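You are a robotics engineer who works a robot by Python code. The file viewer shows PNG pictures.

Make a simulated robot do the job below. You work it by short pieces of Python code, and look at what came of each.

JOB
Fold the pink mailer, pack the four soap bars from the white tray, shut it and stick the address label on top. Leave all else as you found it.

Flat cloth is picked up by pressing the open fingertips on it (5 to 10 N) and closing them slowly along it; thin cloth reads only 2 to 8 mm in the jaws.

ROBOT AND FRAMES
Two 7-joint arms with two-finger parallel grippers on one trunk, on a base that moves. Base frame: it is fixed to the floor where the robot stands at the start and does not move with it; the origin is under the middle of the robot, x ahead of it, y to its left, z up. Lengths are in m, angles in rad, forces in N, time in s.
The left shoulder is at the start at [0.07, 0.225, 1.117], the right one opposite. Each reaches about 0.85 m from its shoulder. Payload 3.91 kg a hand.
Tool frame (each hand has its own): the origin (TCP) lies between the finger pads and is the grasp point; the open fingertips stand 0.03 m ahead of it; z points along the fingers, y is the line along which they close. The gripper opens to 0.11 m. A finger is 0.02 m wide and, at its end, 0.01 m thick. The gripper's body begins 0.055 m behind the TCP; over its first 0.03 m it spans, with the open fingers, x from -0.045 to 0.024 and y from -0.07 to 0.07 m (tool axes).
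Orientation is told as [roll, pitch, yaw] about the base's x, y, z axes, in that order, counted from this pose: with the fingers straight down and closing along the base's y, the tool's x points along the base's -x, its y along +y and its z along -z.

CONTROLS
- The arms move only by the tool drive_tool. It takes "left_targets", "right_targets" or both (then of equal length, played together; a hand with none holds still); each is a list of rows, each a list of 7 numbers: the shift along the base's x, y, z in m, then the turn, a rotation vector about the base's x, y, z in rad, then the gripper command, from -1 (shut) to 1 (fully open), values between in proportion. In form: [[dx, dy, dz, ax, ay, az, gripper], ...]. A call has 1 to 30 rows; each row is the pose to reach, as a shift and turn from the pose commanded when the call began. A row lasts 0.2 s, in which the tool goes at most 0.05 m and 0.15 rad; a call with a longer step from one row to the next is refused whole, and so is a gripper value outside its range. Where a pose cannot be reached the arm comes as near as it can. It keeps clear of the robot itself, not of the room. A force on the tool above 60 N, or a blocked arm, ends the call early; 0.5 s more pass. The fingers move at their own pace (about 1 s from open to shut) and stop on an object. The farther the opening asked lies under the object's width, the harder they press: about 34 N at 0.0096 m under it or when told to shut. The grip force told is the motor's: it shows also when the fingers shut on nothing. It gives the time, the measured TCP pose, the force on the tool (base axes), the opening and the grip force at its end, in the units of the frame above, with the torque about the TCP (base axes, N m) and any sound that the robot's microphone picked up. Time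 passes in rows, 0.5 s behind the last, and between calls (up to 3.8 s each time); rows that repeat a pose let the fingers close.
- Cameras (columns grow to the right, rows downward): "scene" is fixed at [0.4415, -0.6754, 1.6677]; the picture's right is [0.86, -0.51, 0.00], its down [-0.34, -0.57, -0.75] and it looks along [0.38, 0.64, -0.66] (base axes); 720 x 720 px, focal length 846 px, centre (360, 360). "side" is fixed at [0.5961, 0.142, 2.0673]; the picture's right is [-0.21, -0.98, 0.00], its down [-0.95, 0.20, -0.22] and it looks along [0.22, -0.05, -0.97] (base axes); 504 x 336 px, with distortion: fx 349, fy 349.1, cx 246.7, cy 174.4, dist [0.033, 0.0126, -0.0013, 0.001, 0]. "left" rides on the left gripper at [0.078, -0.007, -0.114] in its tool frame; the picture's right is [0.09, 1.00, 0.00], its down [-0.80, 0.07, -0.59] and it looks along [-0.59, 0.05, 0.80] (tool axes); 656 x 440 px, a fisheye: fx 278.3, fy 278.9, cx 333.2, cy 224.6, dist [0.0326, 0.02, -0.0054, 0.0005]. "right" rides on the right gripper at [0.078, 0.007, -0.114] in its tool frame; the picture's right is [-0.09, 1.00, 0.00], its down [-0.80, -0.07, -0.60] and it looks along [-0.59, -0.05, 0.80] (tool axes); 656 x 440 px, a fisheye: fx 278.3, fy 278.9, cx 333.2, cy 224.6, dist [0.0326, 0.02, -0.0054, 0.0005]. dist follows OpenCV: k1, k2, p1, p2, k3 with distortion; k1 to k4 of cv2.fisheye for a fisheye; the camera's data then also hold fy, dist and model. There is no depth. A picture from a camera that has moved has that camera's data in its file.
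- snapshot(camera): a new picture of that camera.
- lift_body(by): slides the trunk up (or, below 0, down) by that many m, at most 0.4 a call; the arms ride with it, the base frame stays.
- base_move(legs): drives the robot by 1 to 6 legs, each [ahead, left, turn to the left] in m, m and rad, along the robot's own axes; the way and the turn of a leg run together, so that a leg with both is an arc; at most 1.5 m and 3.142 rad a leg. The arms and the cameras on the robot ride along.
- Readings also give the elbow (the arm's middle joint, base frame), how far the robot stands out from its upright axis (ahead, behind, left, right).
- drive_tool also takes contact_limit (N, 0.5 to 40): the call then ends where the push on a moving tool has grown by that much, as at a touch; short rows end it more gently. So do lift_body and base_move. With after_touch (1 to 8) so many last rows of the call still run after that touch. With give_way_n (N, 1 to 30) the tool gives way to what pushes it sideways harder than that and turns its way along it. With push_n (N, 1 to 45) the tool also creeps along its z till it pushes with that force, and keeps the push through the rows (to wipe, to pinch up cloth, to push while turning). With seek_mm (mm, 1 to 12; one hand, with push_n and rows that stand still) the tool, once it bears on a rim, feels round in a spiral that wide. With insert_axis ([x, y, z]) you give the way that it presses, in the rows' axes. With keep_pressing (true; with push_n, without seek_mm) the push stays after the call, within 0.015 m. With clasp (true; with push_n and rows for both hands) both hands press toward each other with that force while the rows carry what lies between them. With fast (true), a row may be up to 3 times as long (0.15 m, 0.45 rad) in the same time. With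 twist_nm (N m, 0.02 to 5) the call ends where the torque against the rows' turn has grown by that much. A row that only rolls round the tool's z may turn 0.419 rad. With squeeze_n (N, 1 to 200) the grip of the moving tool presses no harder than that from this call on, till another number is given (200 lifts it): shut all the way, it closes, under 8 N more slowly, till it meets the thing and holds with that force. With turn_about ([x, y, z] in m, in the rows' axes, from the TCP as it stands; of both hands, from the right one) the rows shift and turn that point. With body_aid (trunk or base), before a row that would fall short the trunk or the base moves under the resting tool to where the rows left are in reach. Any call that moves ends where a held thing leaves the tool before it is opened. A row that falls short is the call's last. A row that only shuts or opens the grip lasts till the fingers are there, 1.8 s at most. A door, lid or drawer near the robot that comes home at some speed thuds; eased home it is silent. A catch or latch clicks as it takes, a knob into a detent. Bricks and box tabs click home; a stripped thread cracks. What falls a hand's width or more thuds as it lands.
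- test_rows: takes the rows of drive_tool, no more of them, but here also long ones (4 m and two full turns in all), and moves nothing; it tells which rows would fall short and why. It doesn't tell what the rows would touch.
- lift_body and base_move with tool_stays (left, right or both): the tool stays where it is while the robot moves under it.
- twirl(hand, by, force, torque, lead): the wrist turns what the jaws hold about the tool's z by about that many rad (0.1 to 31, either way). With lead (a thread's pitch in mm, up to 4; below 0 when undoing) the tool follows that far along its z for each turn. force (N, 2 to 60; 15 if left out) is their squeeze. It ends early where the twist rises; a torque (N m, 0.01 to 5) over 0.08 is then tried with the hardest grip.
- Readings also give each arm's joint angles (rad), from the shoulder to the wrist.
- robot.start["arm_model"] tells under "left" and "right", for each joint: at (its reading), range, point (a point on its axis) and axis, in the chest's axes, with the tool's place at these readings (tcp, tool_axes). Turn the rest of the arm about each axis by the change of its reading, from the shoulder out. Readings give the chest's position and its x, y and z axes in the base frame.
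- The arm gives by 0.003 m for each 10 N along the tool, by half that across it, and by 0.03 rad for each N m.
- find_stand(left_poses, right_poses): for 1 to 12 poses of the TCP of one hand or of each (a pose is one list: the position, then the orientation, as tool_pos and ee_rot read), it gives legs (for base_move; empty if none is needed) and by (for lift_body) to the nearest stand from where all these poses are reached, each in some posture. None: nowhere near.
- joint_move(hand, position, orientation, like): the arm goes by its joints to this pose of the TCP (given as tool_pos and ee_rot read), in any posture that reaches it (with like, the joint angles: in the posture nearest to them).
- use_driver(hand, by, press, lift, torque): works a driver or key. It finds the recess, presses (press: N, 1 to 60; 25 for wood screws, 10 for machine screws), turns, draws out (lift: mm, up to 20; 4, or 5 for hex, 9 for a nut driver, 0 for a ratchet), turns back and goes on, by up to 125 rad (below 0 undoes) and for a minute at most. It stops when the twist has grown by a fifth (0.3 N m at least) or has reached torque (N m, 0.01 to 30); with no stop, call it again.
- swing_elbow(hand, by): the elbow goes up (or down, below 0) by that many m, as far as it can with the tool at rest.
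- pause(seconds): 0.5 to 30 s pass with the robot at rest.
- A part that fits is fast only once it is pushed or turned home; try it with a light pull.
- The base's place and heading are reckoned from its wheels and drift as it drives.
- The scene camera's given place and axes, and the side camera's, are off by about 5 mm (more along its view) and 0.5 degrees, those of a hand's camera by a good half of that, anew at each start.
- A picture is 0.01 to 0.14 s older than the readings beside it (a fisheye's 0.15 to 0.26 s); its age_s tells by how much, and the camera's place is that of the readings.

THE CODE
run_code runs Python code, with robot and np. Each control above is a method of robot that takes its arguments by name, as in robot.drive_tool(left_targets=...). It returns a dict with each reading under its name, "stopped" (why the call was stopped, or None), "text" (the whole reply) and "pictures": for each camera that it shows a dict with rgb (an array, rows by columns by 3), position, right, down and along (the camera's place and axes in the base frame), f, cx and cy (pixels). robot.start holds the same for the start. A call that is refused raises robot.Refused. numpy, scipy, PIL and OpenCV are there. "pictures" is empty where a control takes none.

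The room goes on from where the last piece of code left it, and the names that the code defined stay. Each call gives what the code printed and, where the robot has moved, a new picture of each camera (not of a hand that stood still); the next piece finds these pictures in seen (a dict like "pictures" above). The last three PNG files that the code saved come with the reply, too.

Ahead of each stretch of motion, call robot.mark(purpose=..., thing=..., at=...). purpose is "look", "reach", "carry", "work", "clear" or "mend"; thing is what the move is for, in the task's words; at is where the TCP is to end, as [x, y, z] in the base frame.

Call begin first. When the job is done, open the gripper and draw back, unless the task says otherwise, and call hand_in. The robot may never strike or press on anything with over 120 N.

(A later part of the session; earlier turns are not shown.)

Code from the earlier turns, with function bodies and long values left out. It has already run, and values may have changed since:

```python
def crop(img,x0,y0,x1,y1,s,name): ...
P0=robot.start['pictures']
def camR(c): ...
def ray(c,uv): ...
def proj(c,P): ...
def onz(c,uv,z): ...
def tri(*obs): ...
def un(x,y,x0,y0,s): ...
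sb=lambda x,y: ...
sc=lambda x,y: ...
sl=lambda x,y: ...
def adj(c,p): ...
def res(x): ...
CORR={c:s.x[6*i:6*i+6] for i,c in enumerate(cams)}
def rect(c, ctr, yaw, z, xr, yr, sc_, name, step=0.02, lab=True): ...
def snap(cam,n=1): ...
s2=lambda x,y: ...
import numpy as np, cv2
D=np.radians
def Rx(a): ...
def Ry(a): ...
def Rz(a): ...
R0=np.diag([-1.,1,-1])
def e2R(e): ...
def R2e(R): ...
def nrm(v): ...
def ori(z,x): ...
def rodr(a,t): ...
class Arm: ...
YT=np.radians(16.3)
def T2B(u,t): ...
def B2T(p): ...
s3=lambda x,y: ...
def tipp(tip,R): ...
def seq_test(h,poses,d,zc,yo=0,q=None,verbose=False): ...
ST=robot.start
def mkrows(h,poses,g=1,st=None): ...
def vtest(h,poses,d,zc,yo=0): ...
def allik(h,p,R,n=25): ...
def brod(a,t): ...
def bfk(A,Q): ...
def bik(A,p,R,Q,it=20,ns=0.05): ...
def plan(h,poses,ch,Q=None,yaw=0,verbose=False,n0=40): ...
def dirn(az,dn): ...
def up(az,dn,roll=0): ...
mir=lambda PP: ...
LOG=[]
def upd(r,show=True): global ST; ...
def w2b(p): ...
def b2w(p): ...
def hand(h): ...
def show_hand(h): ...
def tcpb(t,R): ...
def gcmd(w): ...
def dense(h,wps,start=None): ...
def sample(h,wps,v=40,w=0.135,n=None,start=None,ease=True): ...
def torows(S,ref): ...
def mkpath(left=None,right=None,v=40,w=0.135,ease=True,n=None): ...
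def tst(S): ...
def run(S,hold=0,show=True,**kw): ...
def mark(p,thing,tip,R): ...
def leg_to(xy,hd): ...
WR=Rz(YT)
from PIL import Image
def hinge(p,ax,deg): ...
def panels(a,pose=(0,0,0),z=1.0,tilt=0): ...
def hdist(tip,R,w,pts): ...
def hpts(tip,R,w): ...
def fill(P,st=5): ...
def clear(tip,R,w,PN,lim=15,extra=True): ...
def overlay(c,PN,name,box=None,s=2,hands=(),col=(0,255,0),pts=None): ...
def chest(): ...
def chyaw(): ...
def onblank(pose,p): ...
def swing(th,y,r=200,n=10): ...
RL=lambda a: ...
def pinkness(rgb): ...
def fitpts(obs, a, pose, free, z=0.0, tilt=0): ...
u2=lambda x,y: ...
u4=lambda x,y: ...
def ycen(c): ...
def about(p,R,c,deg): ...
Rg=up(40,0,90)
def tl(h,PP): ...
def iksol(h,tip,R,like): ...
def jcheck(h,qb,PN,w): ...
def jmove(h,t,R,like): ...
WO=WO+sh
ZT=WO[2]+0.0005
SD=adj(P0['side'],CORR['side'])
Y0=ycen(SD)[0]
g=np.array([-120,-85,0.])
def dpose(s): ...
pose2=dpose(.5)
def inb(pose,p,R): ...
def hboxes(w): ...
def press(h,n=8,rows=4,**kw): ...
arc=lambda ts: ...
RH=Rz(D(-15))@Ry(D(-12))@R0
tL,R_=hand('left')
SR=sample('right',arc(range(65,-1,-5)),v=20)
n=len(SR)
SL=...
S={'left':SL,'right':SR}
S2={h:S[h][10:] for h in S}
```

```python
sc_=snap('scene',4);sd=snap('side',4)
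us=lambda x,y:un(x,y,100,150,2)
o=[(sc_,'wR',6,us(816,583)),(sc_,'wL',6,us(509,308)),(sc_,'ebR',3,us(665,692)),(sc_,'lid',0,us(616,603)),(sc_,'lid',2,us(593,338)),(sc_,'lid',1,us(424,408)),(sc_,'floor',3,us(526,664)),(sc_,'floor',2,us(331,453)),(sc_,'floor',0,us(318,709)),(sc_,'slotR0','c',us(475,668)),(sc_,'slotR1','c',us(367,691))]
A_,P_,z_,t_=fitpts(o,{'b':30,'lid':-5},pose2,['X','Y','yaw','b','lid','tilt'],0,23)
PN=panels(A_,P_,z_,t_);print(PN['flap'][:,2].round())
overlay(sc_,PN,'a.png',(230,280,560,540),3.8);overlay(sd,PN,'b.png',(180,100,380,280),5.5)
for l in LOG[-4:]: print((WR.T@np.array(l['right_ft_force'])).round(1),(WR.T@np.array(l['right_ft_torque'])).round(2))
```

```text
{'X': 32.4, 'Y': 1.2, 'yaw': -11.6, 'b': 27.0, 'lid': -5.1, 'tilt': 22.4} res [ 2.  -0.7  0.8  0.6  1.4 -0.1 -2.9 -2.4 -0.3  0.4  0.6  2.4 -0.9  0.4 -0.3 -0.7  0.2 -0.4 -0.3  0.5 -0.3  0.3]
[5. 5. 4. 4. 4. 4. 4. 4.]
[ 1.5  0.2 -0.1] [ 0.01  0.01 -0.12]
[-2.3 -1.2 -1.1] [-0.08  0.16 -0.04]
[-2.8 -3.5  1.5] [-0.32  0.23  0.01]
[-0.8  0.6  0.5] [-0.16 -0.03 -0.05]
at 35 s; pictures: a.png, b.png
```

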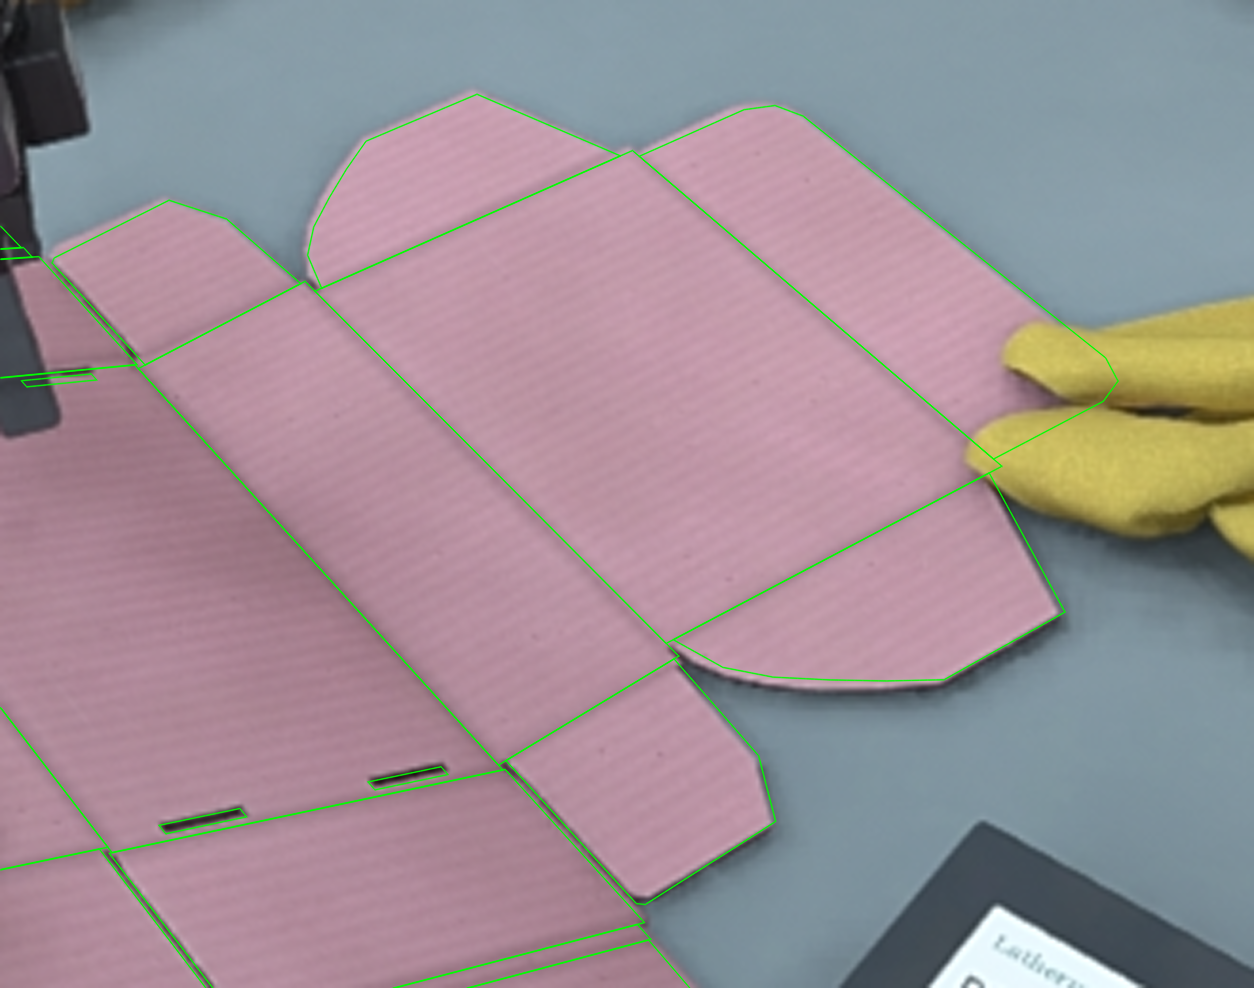

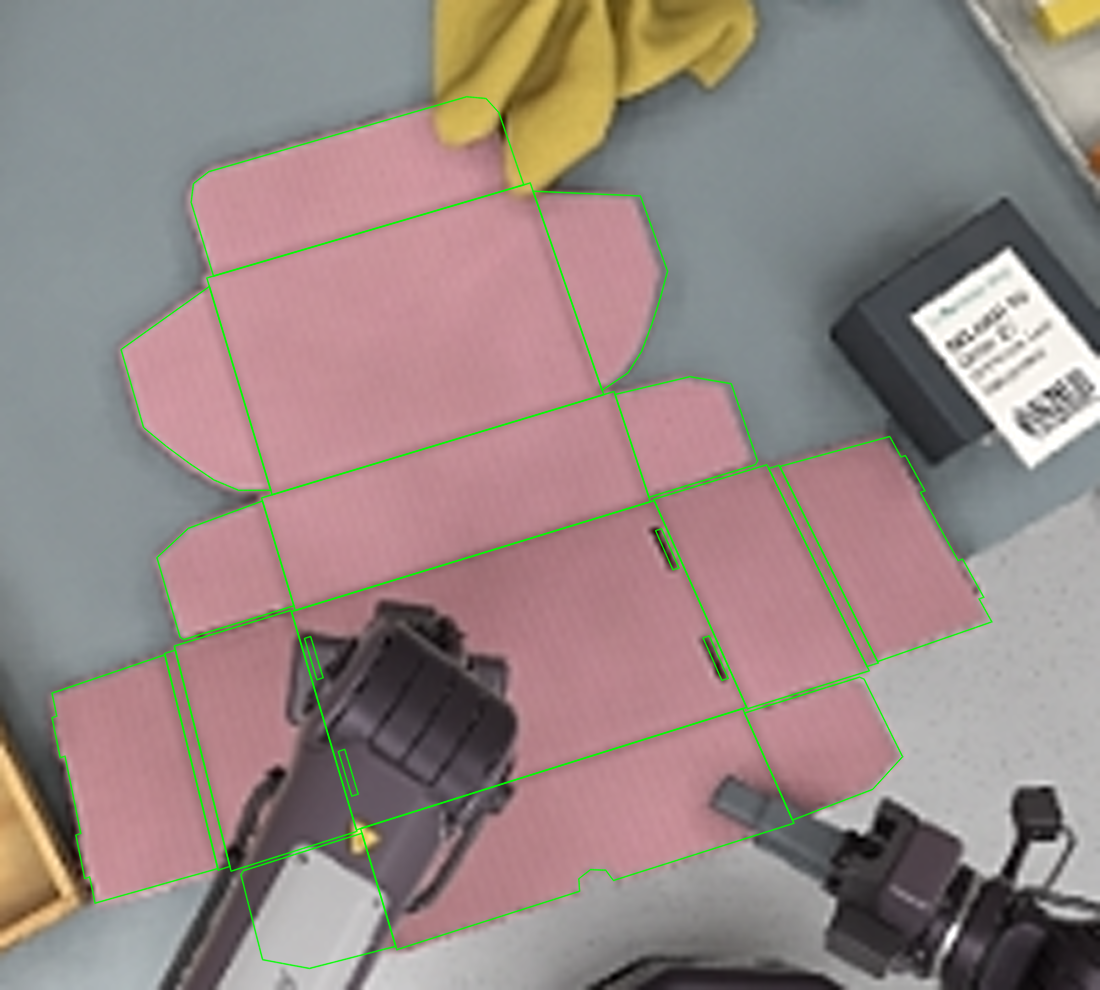

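```python
run(S2)
sc_=snap('scene',4);sd=snap('side',4)
overlay(sc_,panels({'b':24,'lid':-7},pose2,0,0),'a.png',(100,200,720,660),2);print(ycen(sd)[0]-Y0)
```

```text
t 37.9 stopped: None
   left joints allow a turn about the tool's z of : [5.934, -0.524]
   right joints allow a turn about the tool's z of : [4.887, -1.92]
   left tip [13.8 63.5 49.4] z [ 0.2  -0.05 -0.98] x [-0.95  0.25 -0.21] F [ 0.2  0.6 -0.2] T [-0.02 -0.02  0.  ] w 0.0898 gf 0.0 q [ 1.64  0.45 -1.86  1.7  -1.19 -0.15  2.56]
   right tip [-101.5  -58.2    1. ] z [0.88 0.47 0.  ] x [ 0.47 -0.88 -0.  ] F [-0.4  0.2  0.5] T [-0.01 -0.01 -0.02] w 0.0027 gf 34.0 q [-0.17  0.74 -1.14  1.83  0.79  0.27 -1.14]
[-26.2  28.4   0. ]
at 38 s; pictures: scene, right, left, side, a.png
```

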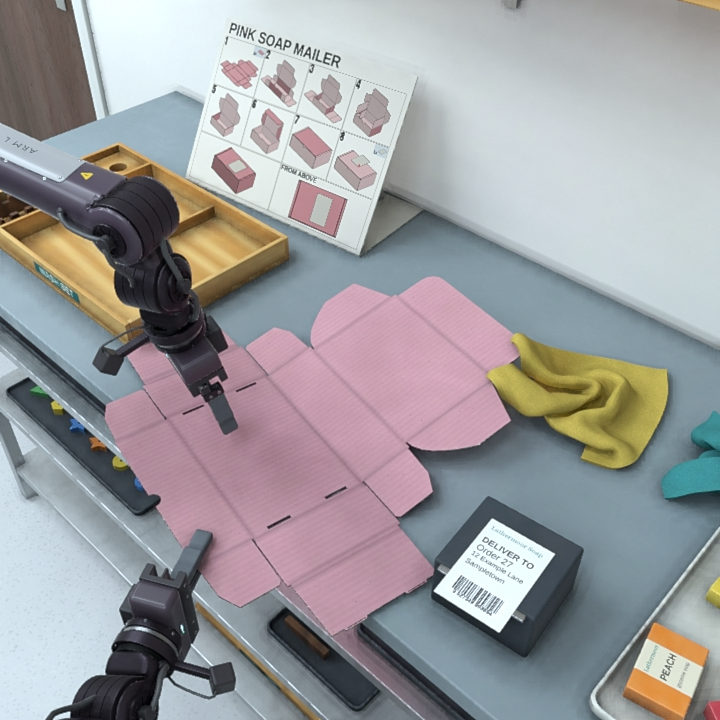

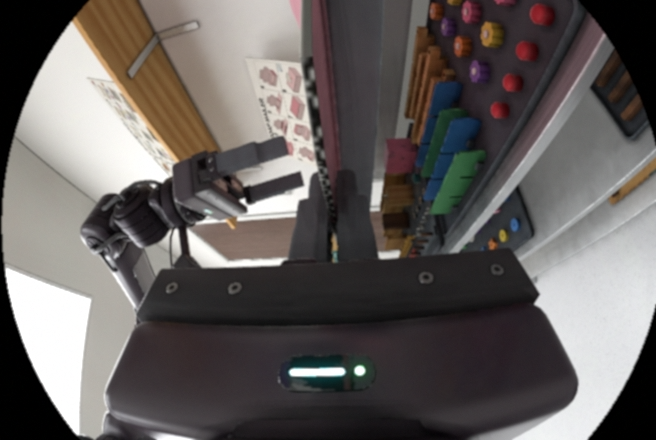

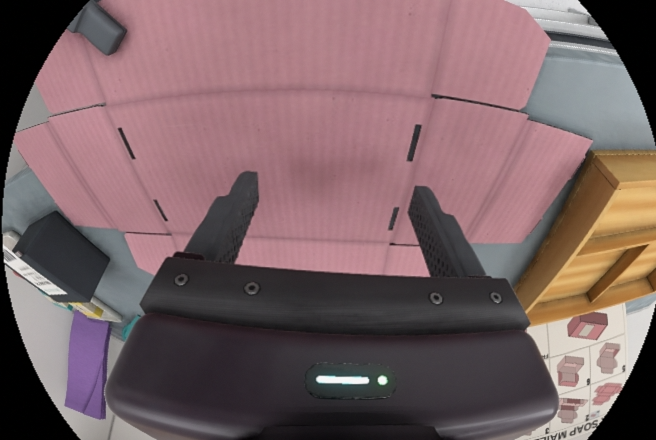

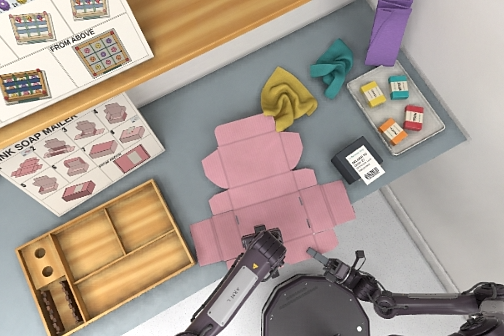

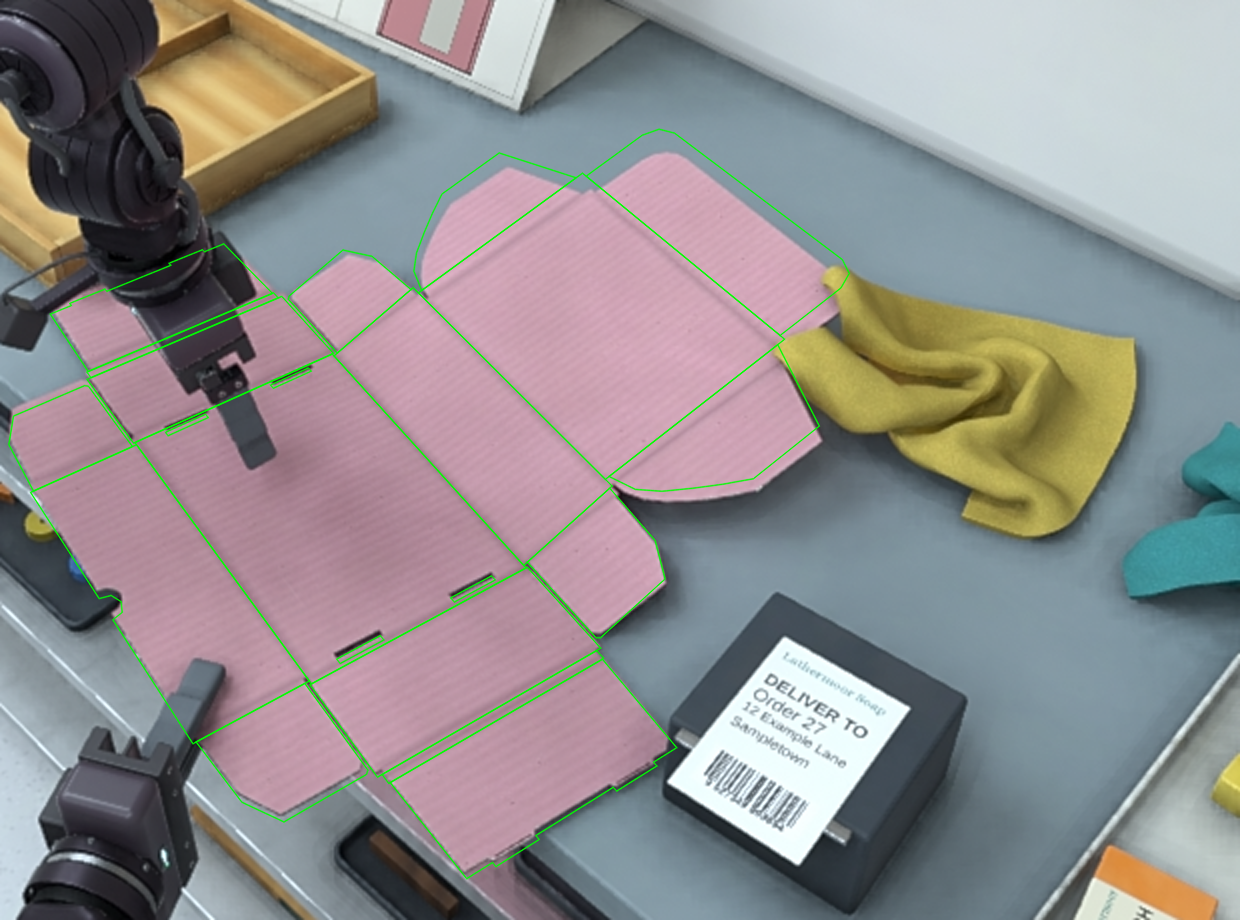

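```python
crop(sc_['rgb'],460,300,580,430,8,'a.png');crop(sd['rgb'],245,85,315,150,14,'b.png')
us=lambda x,y:un(x,y,100,200,2)
o=[(sc_,'wR',6,us(821,440)),(sc_,'wL',6,us(508,167)),(sc_,'ebR',3,us(665,582)),(sc_,'lid',0,us(612,485)),(sc_,'lid',2,us(590,190)),(sc_,'floor',3,us(526,566)),(sc_,'floor',0,us(307,683)),(sc_,'slotR0','c',us(472,585)),(sc_,'slotR1','c',us(358,644)),(sc_,'slotL0','c',us(292,373))]
A_,P_,z_,t_=fitpts(o,{'b':24,'lid':-7},pose2,['X','Y','yaw','b','lid'],0.5,0)
PN=panels(A_,P_,z_,t_);print(PN['flap'][:,2].round())
```

```text
{'X': 33.2, 'Y': 0.9, 'yaw': -12.1, 'b': 16.2, 'lid': -3.0} res [ 0.7  0.4 -0.1 -0.1  0.6  0.4 -1.7  0.1  0.3 -0.3 -0.7 -0.4  1.1 -1.7 -0.3  0.4  0.2  0.8 -0.1  0.8]
[55. 55. 67. 70. 71. 71. 70. 67.]
at 38 s; pictures: a.png, b.png
```

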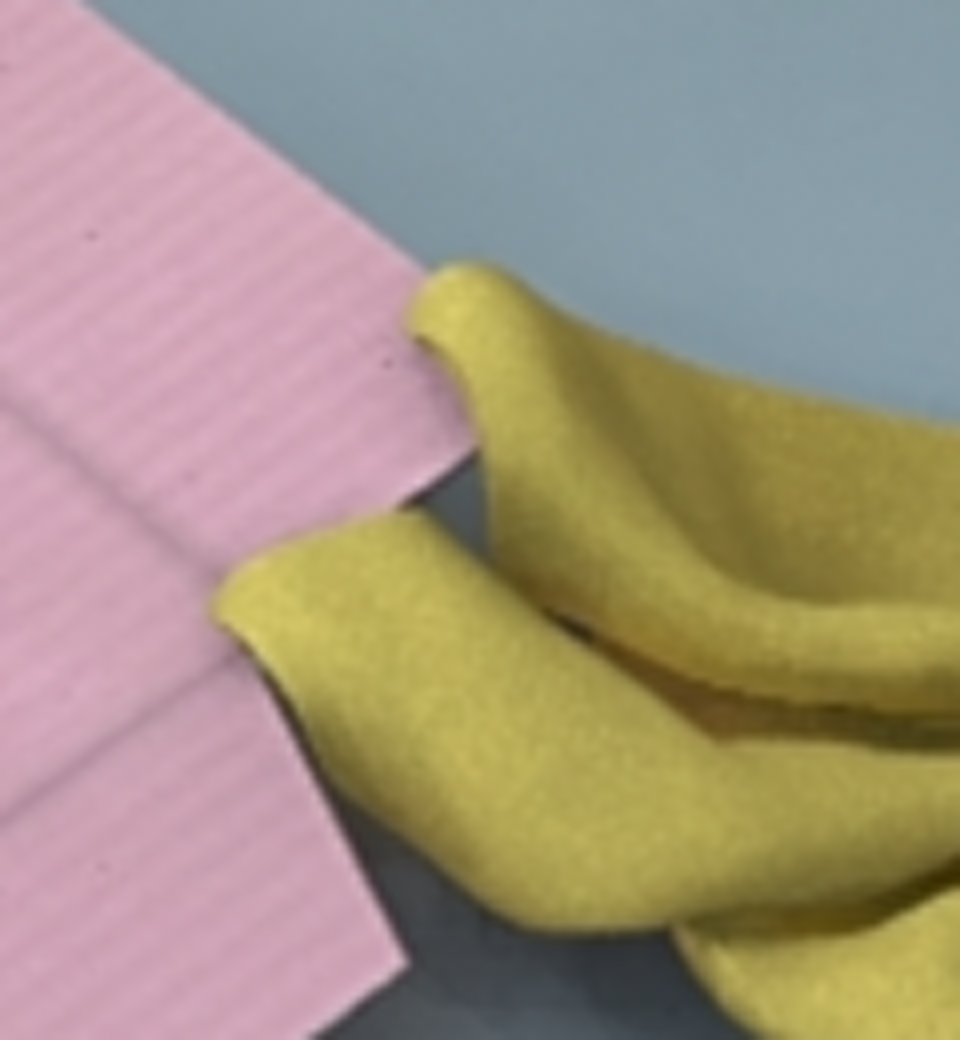

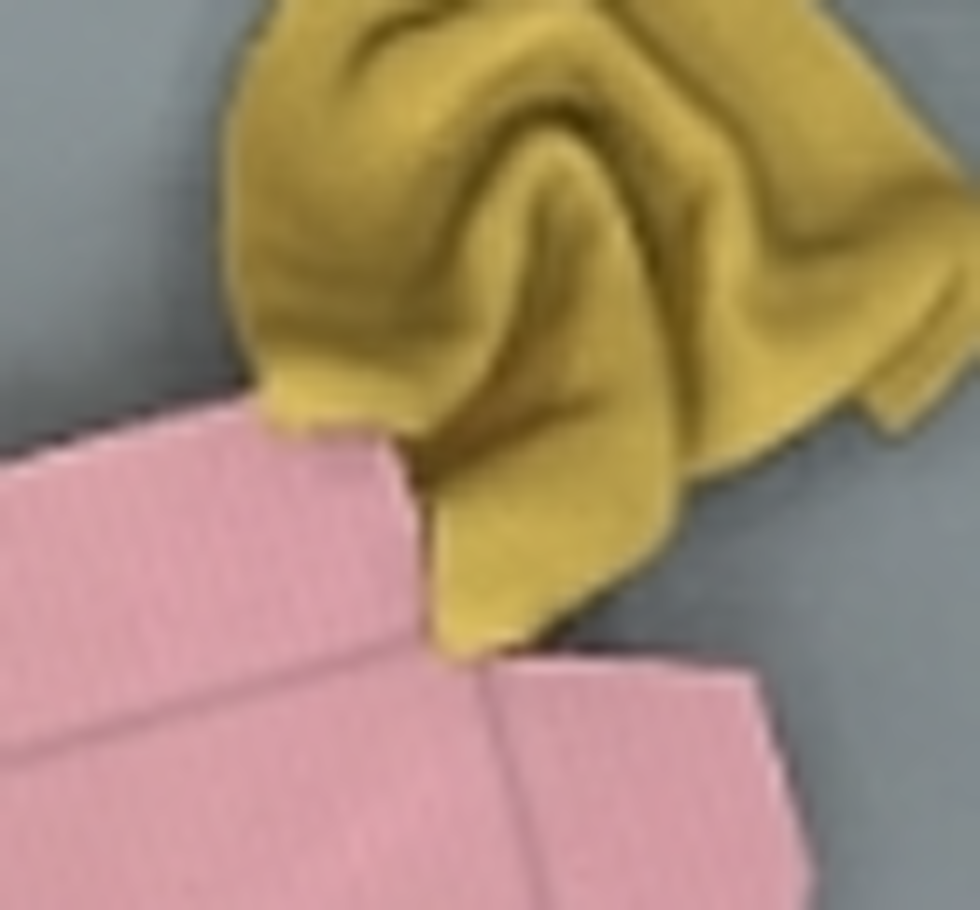

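```python
def seesaw(PN,deg,xe=-45):
    Q=Ry(D(-deg));c=np.array([xe,0,-1.]);return {k:(P-c)@Q.T+c for k,P in PN.items()}
XB=-30
def push_b(th,r,y,xb=XB,n=11.5): return np.array([xb+76+r*np.cos(D(th))+n*np.sin(D(th)),y,0.5+r*np.sin(D(th))-n*np.cos(D(th))])
PNs=seesaw(panels({'b':19,'lid':-5},(XB,0,0),0),13);print(PNs['wL'].round())
for az,dn,roll in[(-90,15,90),(-85,15,100),(-80,15,110),(-85,20,0),(-75,20,0)]:
    R=up(az,dn,roll);r=125
    PP=[('out',(150,215,55),R),('in',(158,108,52),R)]+[('b%d'%t,push_b(t,r,108),R) for t in(45,70,95,120,145,110)]
    a,b,Q=plan('left',PP,chest(),ST['left_joint angles'] if roll else None,chyaw());print(az,dn,roll,a,b,Q[:,6].round(1))
    print('   in',clear(np.array(PP[1][1],float),R,0,PNs,12))
    for n,t,_ in PP[2:7]: print('   ',n,{k:v for k,v in clear(t,R,0,panels({'b':int(n[1:])-4,'lid':8},(XB,0,0),0),12).items() if 'fing' not in k})
```

```text
[[109. 110.  61.]
 [114. 130.  64.]
 [124. 143.  69.]
 [137. 155.  76.]
 [151. 166.  82.]
 [165. 176.  90.]
 [213. 176. 114.]
 [235. 110. 125.]]
-90 15 90 [('out', 11), ('in', 8)] 0.02 [2.6 2.4 2.2 2.1 2.1 2.1 2.1 2.1]
   in {'wL:fing': 0, 'wL:BODY': 1, 'tray': 11}
    b45 {'wL:BODY': -3}
    b70 {'wL:BODY': -5}
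    b95 {'wL:BODY': 0}
    b120 {'wL:BODY': 5}
    b145 {'wL:BODY': 8}
-85 15 100 [] 0.22 [2.2 2.  1.9 1.9 2.  2.  2.  2. ]
   in {'wL:fing': 0, 'wL:BODY': 0, 'tray': 5}
    b45 {'wL:BODY': -1}
    b70 {'wL:BODY': -4}
    b95 {'wL:BODY': -5}
    b120 {'wL:BODY': 1}
    b145 {'wL:BODY': 4}
-80 15 110 [] 0.42 [1.8 1.7 1.7 1.8 1.9 1.9 1.8 1.9]
   in {'wL:fing': -2, 'wL:BODY': 2, 'tray': 3}
    b45 {'wL:BODY': 1}
    b70 {'wL:BODY': -2}
    b95 {'wL:BODY': -6}
    b120 {'wL:BODY': -2}
    b145 {'wL:BODY': 2}
-85 20 0 [] 0.49 [-2.  -1.9 -1.9 -2.  -2.1 -2.2 -2.3 -2.2]
   in {'ebL:BODY': 9, 'wL:fing': -3, 'wL:BODY': -1}
    b45 {'wL:BODY': -2}
    b70 {'wL:BODY': -6}
    b95 {'wL:BODY': -6}
    b120 {'wL:BODY': 0}
    b145 {'wL:BODY': 7}
-75 20 0 [] 0.58 [-2.1 -2.1 -2.1 -2.1 -2.1 -2.2 -2.2 -2.2]
   in {'lid:fing': 12, 'ebL:BODY': 6, 'wL:fing': -5, 'wL:BODY': 1}
    b45 {'wL:BODY': 5}
    b70 {'wL:BODY': -1}
    b95 {'wL:BODY': -5}
    b120 {'wL:BODY': -7}
    b145 {'wL:BODY': -2}
at 38 s; pictures: none, as the robot has not moved
```

```python
RB=up(-85,16,100)
PNs=seesaw(panels({'b':19,'lid':-5},(XB,0,0),0),16)
for t in[(140,215,62),(152,122,56)]: print(clear(np.array(t,float),RB,0,PNs,14))
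def dpose3(s): return (pose2[0]+(XB-pose2[0])*s,pose2[1]*(1-s)-1.0*s,pose2[2]*(1-s**1.2))
SR=[(onblank(dpose3(s),g),Rz(D(dpose3(s)[2]))@Rg,0) for s in(.25,.5,.75,1)]
SL=[((40,130,85),up(-60,55,105),50),((110,215,80),up(-80,25,100),10),((142,218,64),RB,0)]
S=mkpath(left=SL,right=SR,v=30);tst(S)
for (t,R,w),s in zip(S['left'],np.linspace(0,1,len(S['left']))): print(t.round(),clear(t,R,w,panels({'b':20,'lid':-4},dpose3(s),0),14))
```

```text
{'tray': -20}
{'wL:fing': 7, 'wL:BODY': 13, 'tray': 12}
left 13 rows / 1 : every row is in reach
right 13 rows / 1 : every row is in reach
[14. 68. 54.] {}
[16. 77. 64.] {}
[20. 88. 72.] {}
[ 25. 100.  78.] {}
[ 31. 113.  83.] {}
[ 38. 126.  85.] {}
[ 47. 143.  85.] {}
[ 59. 165.  84.] {}
[ 74. 186.  83.] {}
[ 91. 205.  82.] {}
[110. 215.  80.] {'tray': 14}
[131. 218.  71.] {'tray': -7}
[142. 218.  64.] {'tray': -18}
at 38 s; pictures: scene, side
```

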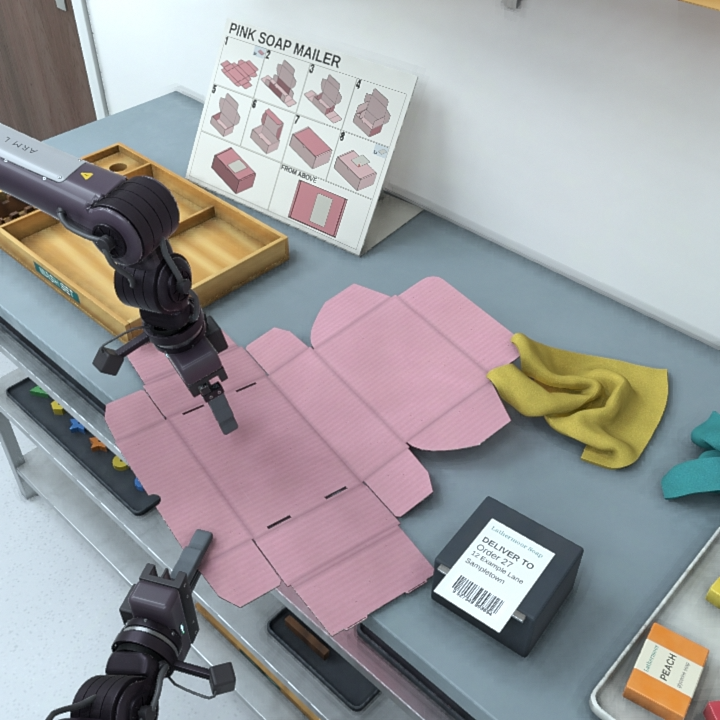

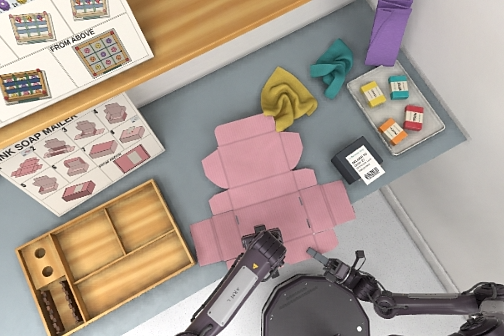

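```python
SL=[((40,125,88),up(-60,58,105),50),((110,185,88),up(-80,34,100),10),((150,190,70),up(-85,27,100),0)]
S=mkpath(left=SL,right=SR,v=30);tst(S)
print([clear(t,R,w,panels({'b':20,'lid':-4},dpose3(s),0),12) for (t,R,w),s in zip(S['left'],np.linspace(0,1,len(S['left'])))], clear(*S['left'][-1],PNs,12))
mark('work','pink mailer',*SR[-1][:2])
run(S)
sc_=snap('scene',3);sd=snap('side',3)
overlay(sc_,panels({'b':19,'lid':-4},dpose3(1),0,0),'a.png',(40,200,720,700),1.8);print(ycen(sd)[0]-Y0)
```

```text
left 12 rows / 1 : every row is in reach
right 12 rows / 1 : every row is in reach
[{}, {}, {}, {}, {}, {}, {}, {}, {}, {}, {}, {'tray': 7}] {'tray': 7}
t 40.8 stopped: None
   left joints allow a turn about the tool's z of : [6.283, -1.396]
   right joints allow a turn about the tool's z of : [4.887, -2.094]
   left tip [150.4 189.8  70.5] z [ 0.08 -0.89 -0.45] x [-0.99 -0.01 -0.16] F [-0.9  0.3  0. ] T [0.   0.   0.02] w 0.0002 gf 26.1 q [ 1.35  0.66 -1.83  0.76 -0.54  1.17  2.1 ]
   right tip [-152.8  -86.    -0. ] z [0.77 0.64 0.  ] x [ 0.64 -0.77  0.  ] F [0.9 0.  0.1] T [ 0.16  0.04 -0.22] w 0.0027 gf 34.0 q [-0.2   0.97 -1.18  1.9   0.72  0.44 -1.06]
[-54.4  77.6   0. ]
at 41 s; pictures: scene, right, left, side, a.png
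```

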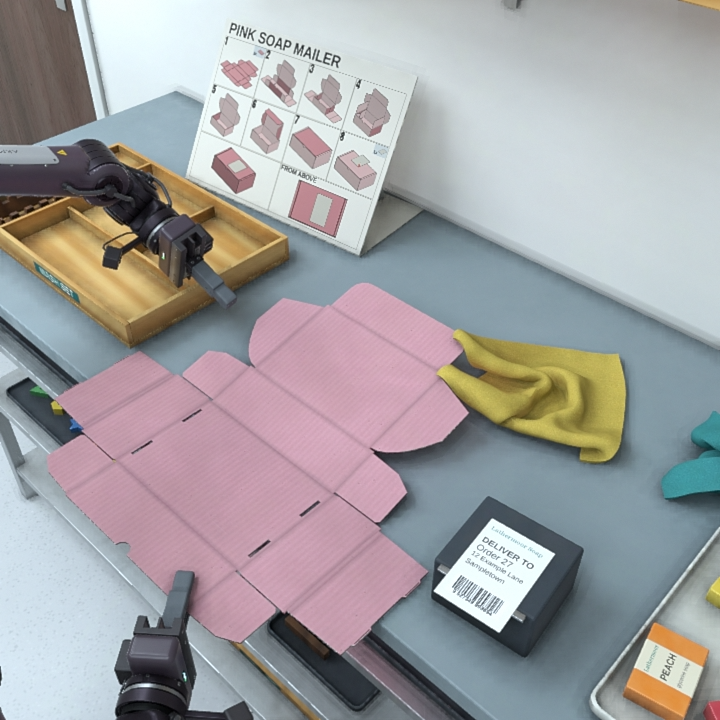

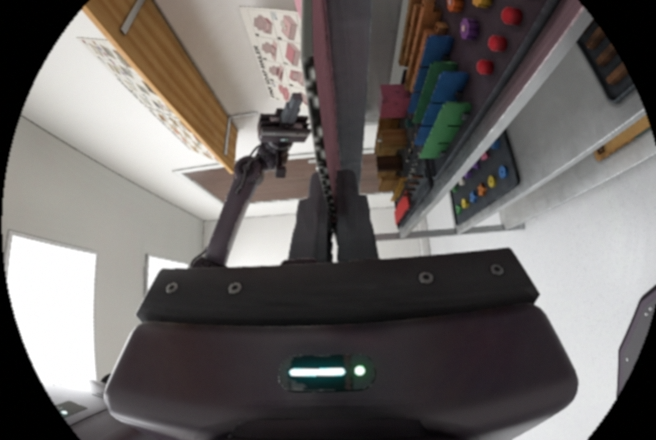

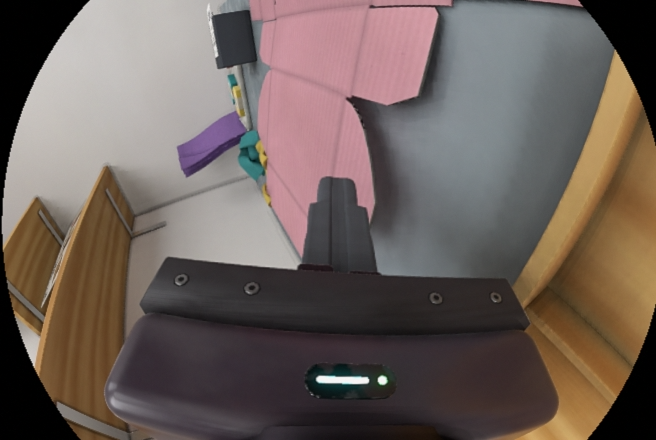

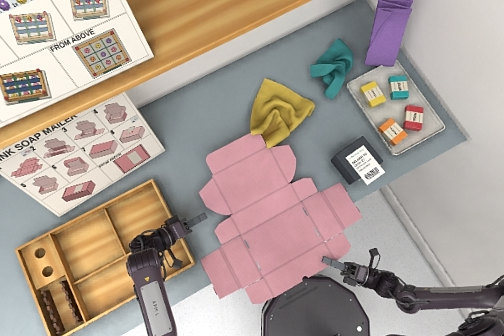

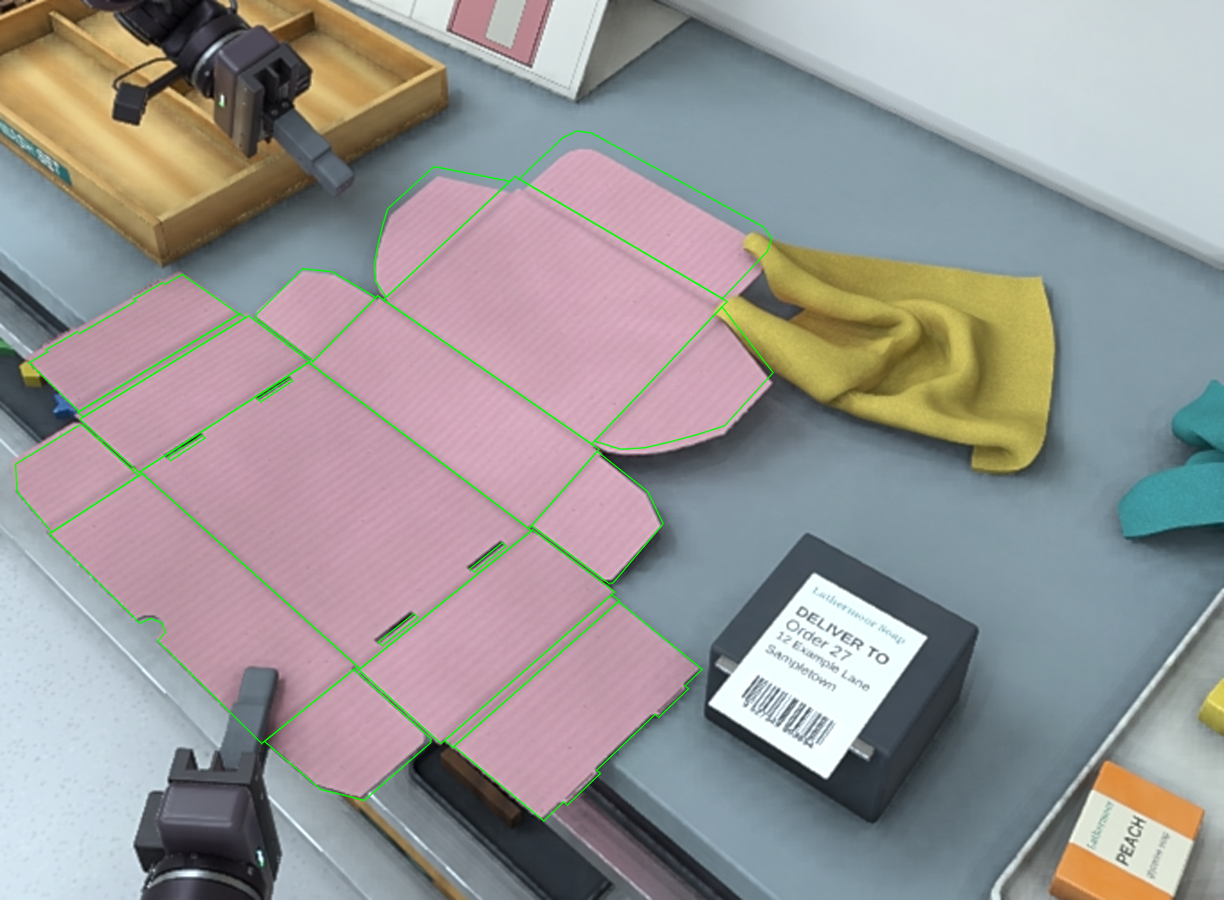

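```python
SC0=adj(P0['scene'],CORR['scene'])
cor0=b2w(onz(SC0,[(715,392),(652,449),(584,440),(545,378),(538,398)],ZT+0.006));print(cor0.round())
u18=lambda x,y:un(x,y,40,200,1.8)
cor1=b2w(onz(sc_,[u18(1041,277),u18(1030,468),u18(972,462),u18(905,335)],ZT+0.006));print(cor1.round(),Y0)
rect(SD,WO[:2],YT,ZT+0.008,(0.2,0.6),(-0.45,0.0),1400,None).shape
Image.fromarray(np.hstack([rect(c,WO[:2],YT,ZT+0.008,(0.2,0.6),(-0.45,0.0),1400,None) for c in(SD,sd)])).save('a.png')
RH=Rz(D(-5))@Ry(D(-13))@R0;hL=np.array([12,82,2.])
PP=[('f0',g,Rg)]+[('f%d'%t,*about(g,Rg,(-76,0,0),t)) for t in(30,60,90,115,130,140,150,120,95)]
print(plan('right',PP,chest(),ST['right_joint angles'],chyaw(),verbose=True)[:2]);tl('right',PP)
for n,t,R in PP[4:8]: print(n,clear(t,R,3,panels({'f':int(n[1:]),'b':20},(0,0,0),0),15),np.round(hdist(hL,RH,70,hpts(t,R,3))),clear(hL,RH,70,panels({'f':int(n[1:]),'b':20},(0,0,0),0),15))
tl('left',[('a',(80,140,90),up(-60,55,105)),('b',hL+[0,0,20],RH),('c',hL,RH)])
for ch in[(-.496,-.005,.4),(-.40,-.13,.4),(-.40,-.13,.32),(-.40,-.05,.4)]:
    print(ch,plan('left',[('h',hL,RH)],ch,None)[2].round(2))
```

```text
[[ 525. -377.    6.]
 [ 372. -367.    6.]
 [ 326. -296.    6.]
 [ 390. -192.    6.]
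 [ 350. -208.    6.]]
[[ 505. -239.    6.]
 [ 321. -340.    6.]
 [ 298. -307.    6.]
 [ 375. -198.    6.]] [ 427.4 -292.4   12.5]
f0 0 [-0.13  0.95 -1.14  1.85  0.66  0.41 -1.01] elbow [-0.45 -0.45  0.21]
f30 0 [-0.04  1.2  -1.06  2.2   0.31 -0.1  -0.58] elbow [-0.42 -0.5   0.28]
f60 0 [ 0.3   1.22 -0.88  2.23 -0.49 -0.23  0.23] elbow [-0.38 -0.5   0.29]
f90 0 [ 0.73  0.96 -0.95  1.9  -1.14  0.07  0.7 ] elbow [-0.3  -0.46  0.27]
f115 0 [ 1.16  0.75 -1.4   1.44 -1.28  0.51  0.82] elbow [-0.21 -0.41  0.31]
f130 0 [ 1.37  0.52 -1.81  1.11 -1.27  0.94  0.82] elbow [-0.16 -0.36  0.34]
f140 0 [ 1.44  0.3  -2.18  0.86 -1.19  1.36  0.84] elbow [-0.14 -0.3   0.35]
f150 0 [ 1.42  0.19 -2.42  0.73 -0.83  1.67  1.17] elbow [-0.14 -0.27  0.34]
f120 0 [ 1.45  0.69 -1.87  1.42 -0.99  0.79  1.  ] elbow [-0.19 -0.4   0.36]
f95 0 [ 1.32  1.   -1.68  1.87 -0.83  0.31  0.9 ] elbow [-0.26 -0.46  0.35]
([], np.float64(0.14))
every row is in reach
f115 {'front:fing': 1, 'efR:fing': 1} [117. 114.] {'floor:fing': 0, 'sL:fing': 0, 'table': 0}
f130 {'front:fing': 1, 'efR:fing': 1} [115. 114.] {'floor:fing': 0, 'front:fing': 12, 'front:BODY': 12, 'sL:fing': 0, 'table': 0}
f140 {'front:fing': 1, 'efR:fing': 1} [114. 114.] {'floor:fing': 0, 'front:fing': 5, 'efL:fing': 14, 'sL:fing': 0, 'table': 0}
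f150 {'floor:fing': 9, 'floor:BODY': 13, 'front:fing': 1, 'efR:fing': 1, 'sR:BODY': 0, 'table': -1, 'disp': 4} [114. 116.] {'floor:fing': 0, 'front:fing': 1, 'efL:fing': 9, 'sL:fing': 0, 'table': 0}
every row is in reach
(-0.496, -0.005, 0.4) [[ 0.17 -0.05 -0.27  1.75 -0.3  -1.72  0.49]]
(-0.4, -0.13, 0.4) [[-0.21  0.07 -0.11  2.16  0.25 -1.72 -0.2 ]]
(-0.4, -0.13, 0.32) [[-0.9   2.32  0.66  2.25 -0.92 -0.1   2.74]]
(-0.4, -0.05, 0.4) [[-0.16  0.05 -0.25  2.12 -0.2  -1.73  0.36]]
at 41 s; pictures: scene, side, a.png
```

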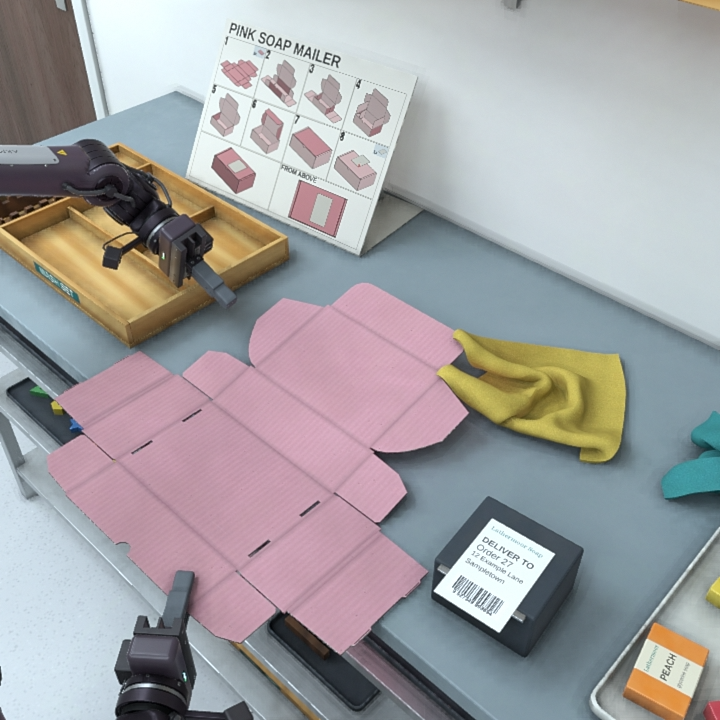

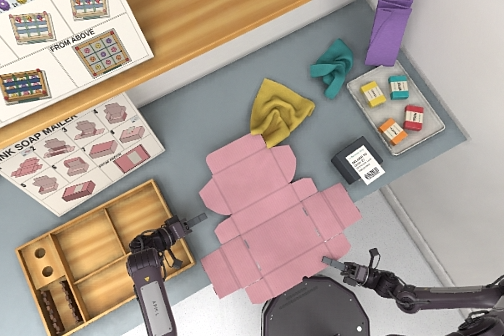

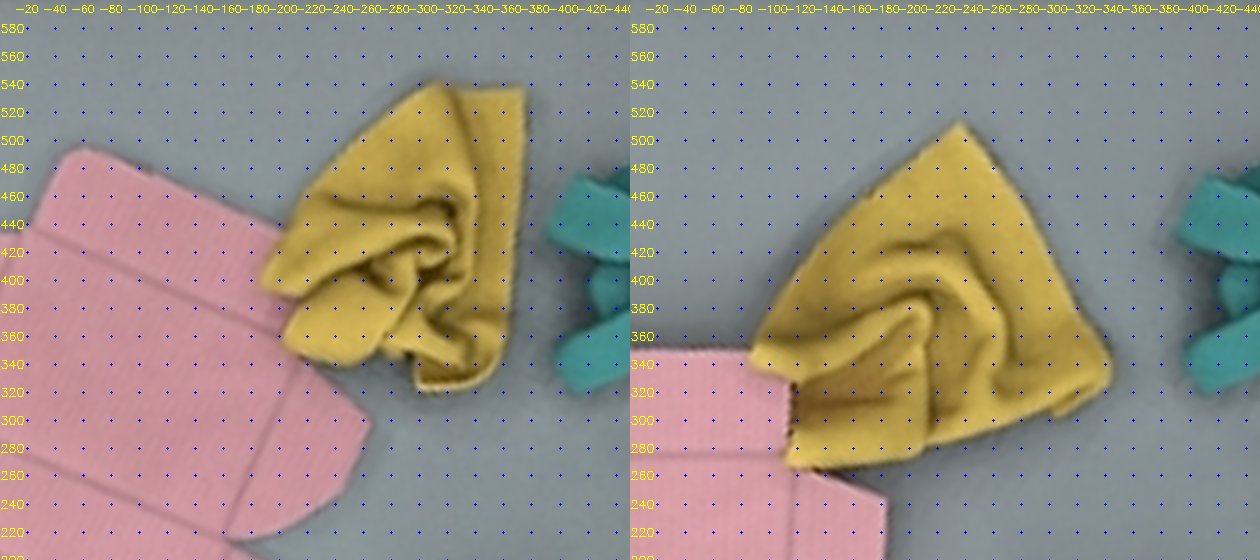

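```python
hL=np.array([14,82,2.])
S=mkpath(left=[((115,180,88),up(-80,36,100),20),((50,125,75),up(-55,62,118),55),(hL+[-2,0,30],RH,70),(hL+[0,0,7],RH,70)],right=[(g+[0,-0.5,0],Rg,0)],v=35);tst(S)
print([clear(t,R,w,panels({'b':20,'lid':-4},(-30+30*s,0,0),0),12) for (t,R,w),s in zip(S['left'],np.linspace(0,1,len(S['left'])))])
mark('reach','pink mailer',hL,RH)
run(S,show=False);press('left',12,5)
sc_=snap('scene',3)
overlay(sc_,panels({'b':19,'lid':-4},(0,0,0),0,0),'a.png',(40,200,720,700),1.8);
```

```text
left 11 rows / 1 : every row is in reach
right 11 rows / 1 : every row is in reach
[{}, {}, {}, {}, {}, {}, {}, {}, {}, {}, {'floor:fing': 7, 'sL:fing': 7, 'table': 7}]
t 44.6 stopped: None
   left_mean force : [-2.63, 0.29, 6.25]
   left_still pressing with : 12
   right_mean force : [1.22, 0.57, -1.49]
   left joints allow a turn about the tool's z of : [5.934, -0.349]
   left tip [13.9 81.6  2. ] z [ 0.22 -0.02 -0.98] x [-0.97  0.09 -0.22] F [-5.3  1.8 11.6] T [-0.02  0.17 -0.06] w 0.0701 gf 0.1 q [ 1.54  0.46 -1.9   1.66 -1.13 -0.26  2.67]
   right tip [-118.9  -86.3   -0.8] z [ 0.76  0.64 -0.  ] x [ 0.64 -0.76 -0.  ] F [ 1.4 -1.3 -2.8] T [ 0.03  0.11 -0.12] w 0.0027 gf 34.7 q [-0.13  0.94 -1.14  1.84  0.65  0.41 -1.01]
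at 45 s; pictures: scene, right, left, side, a.png
```

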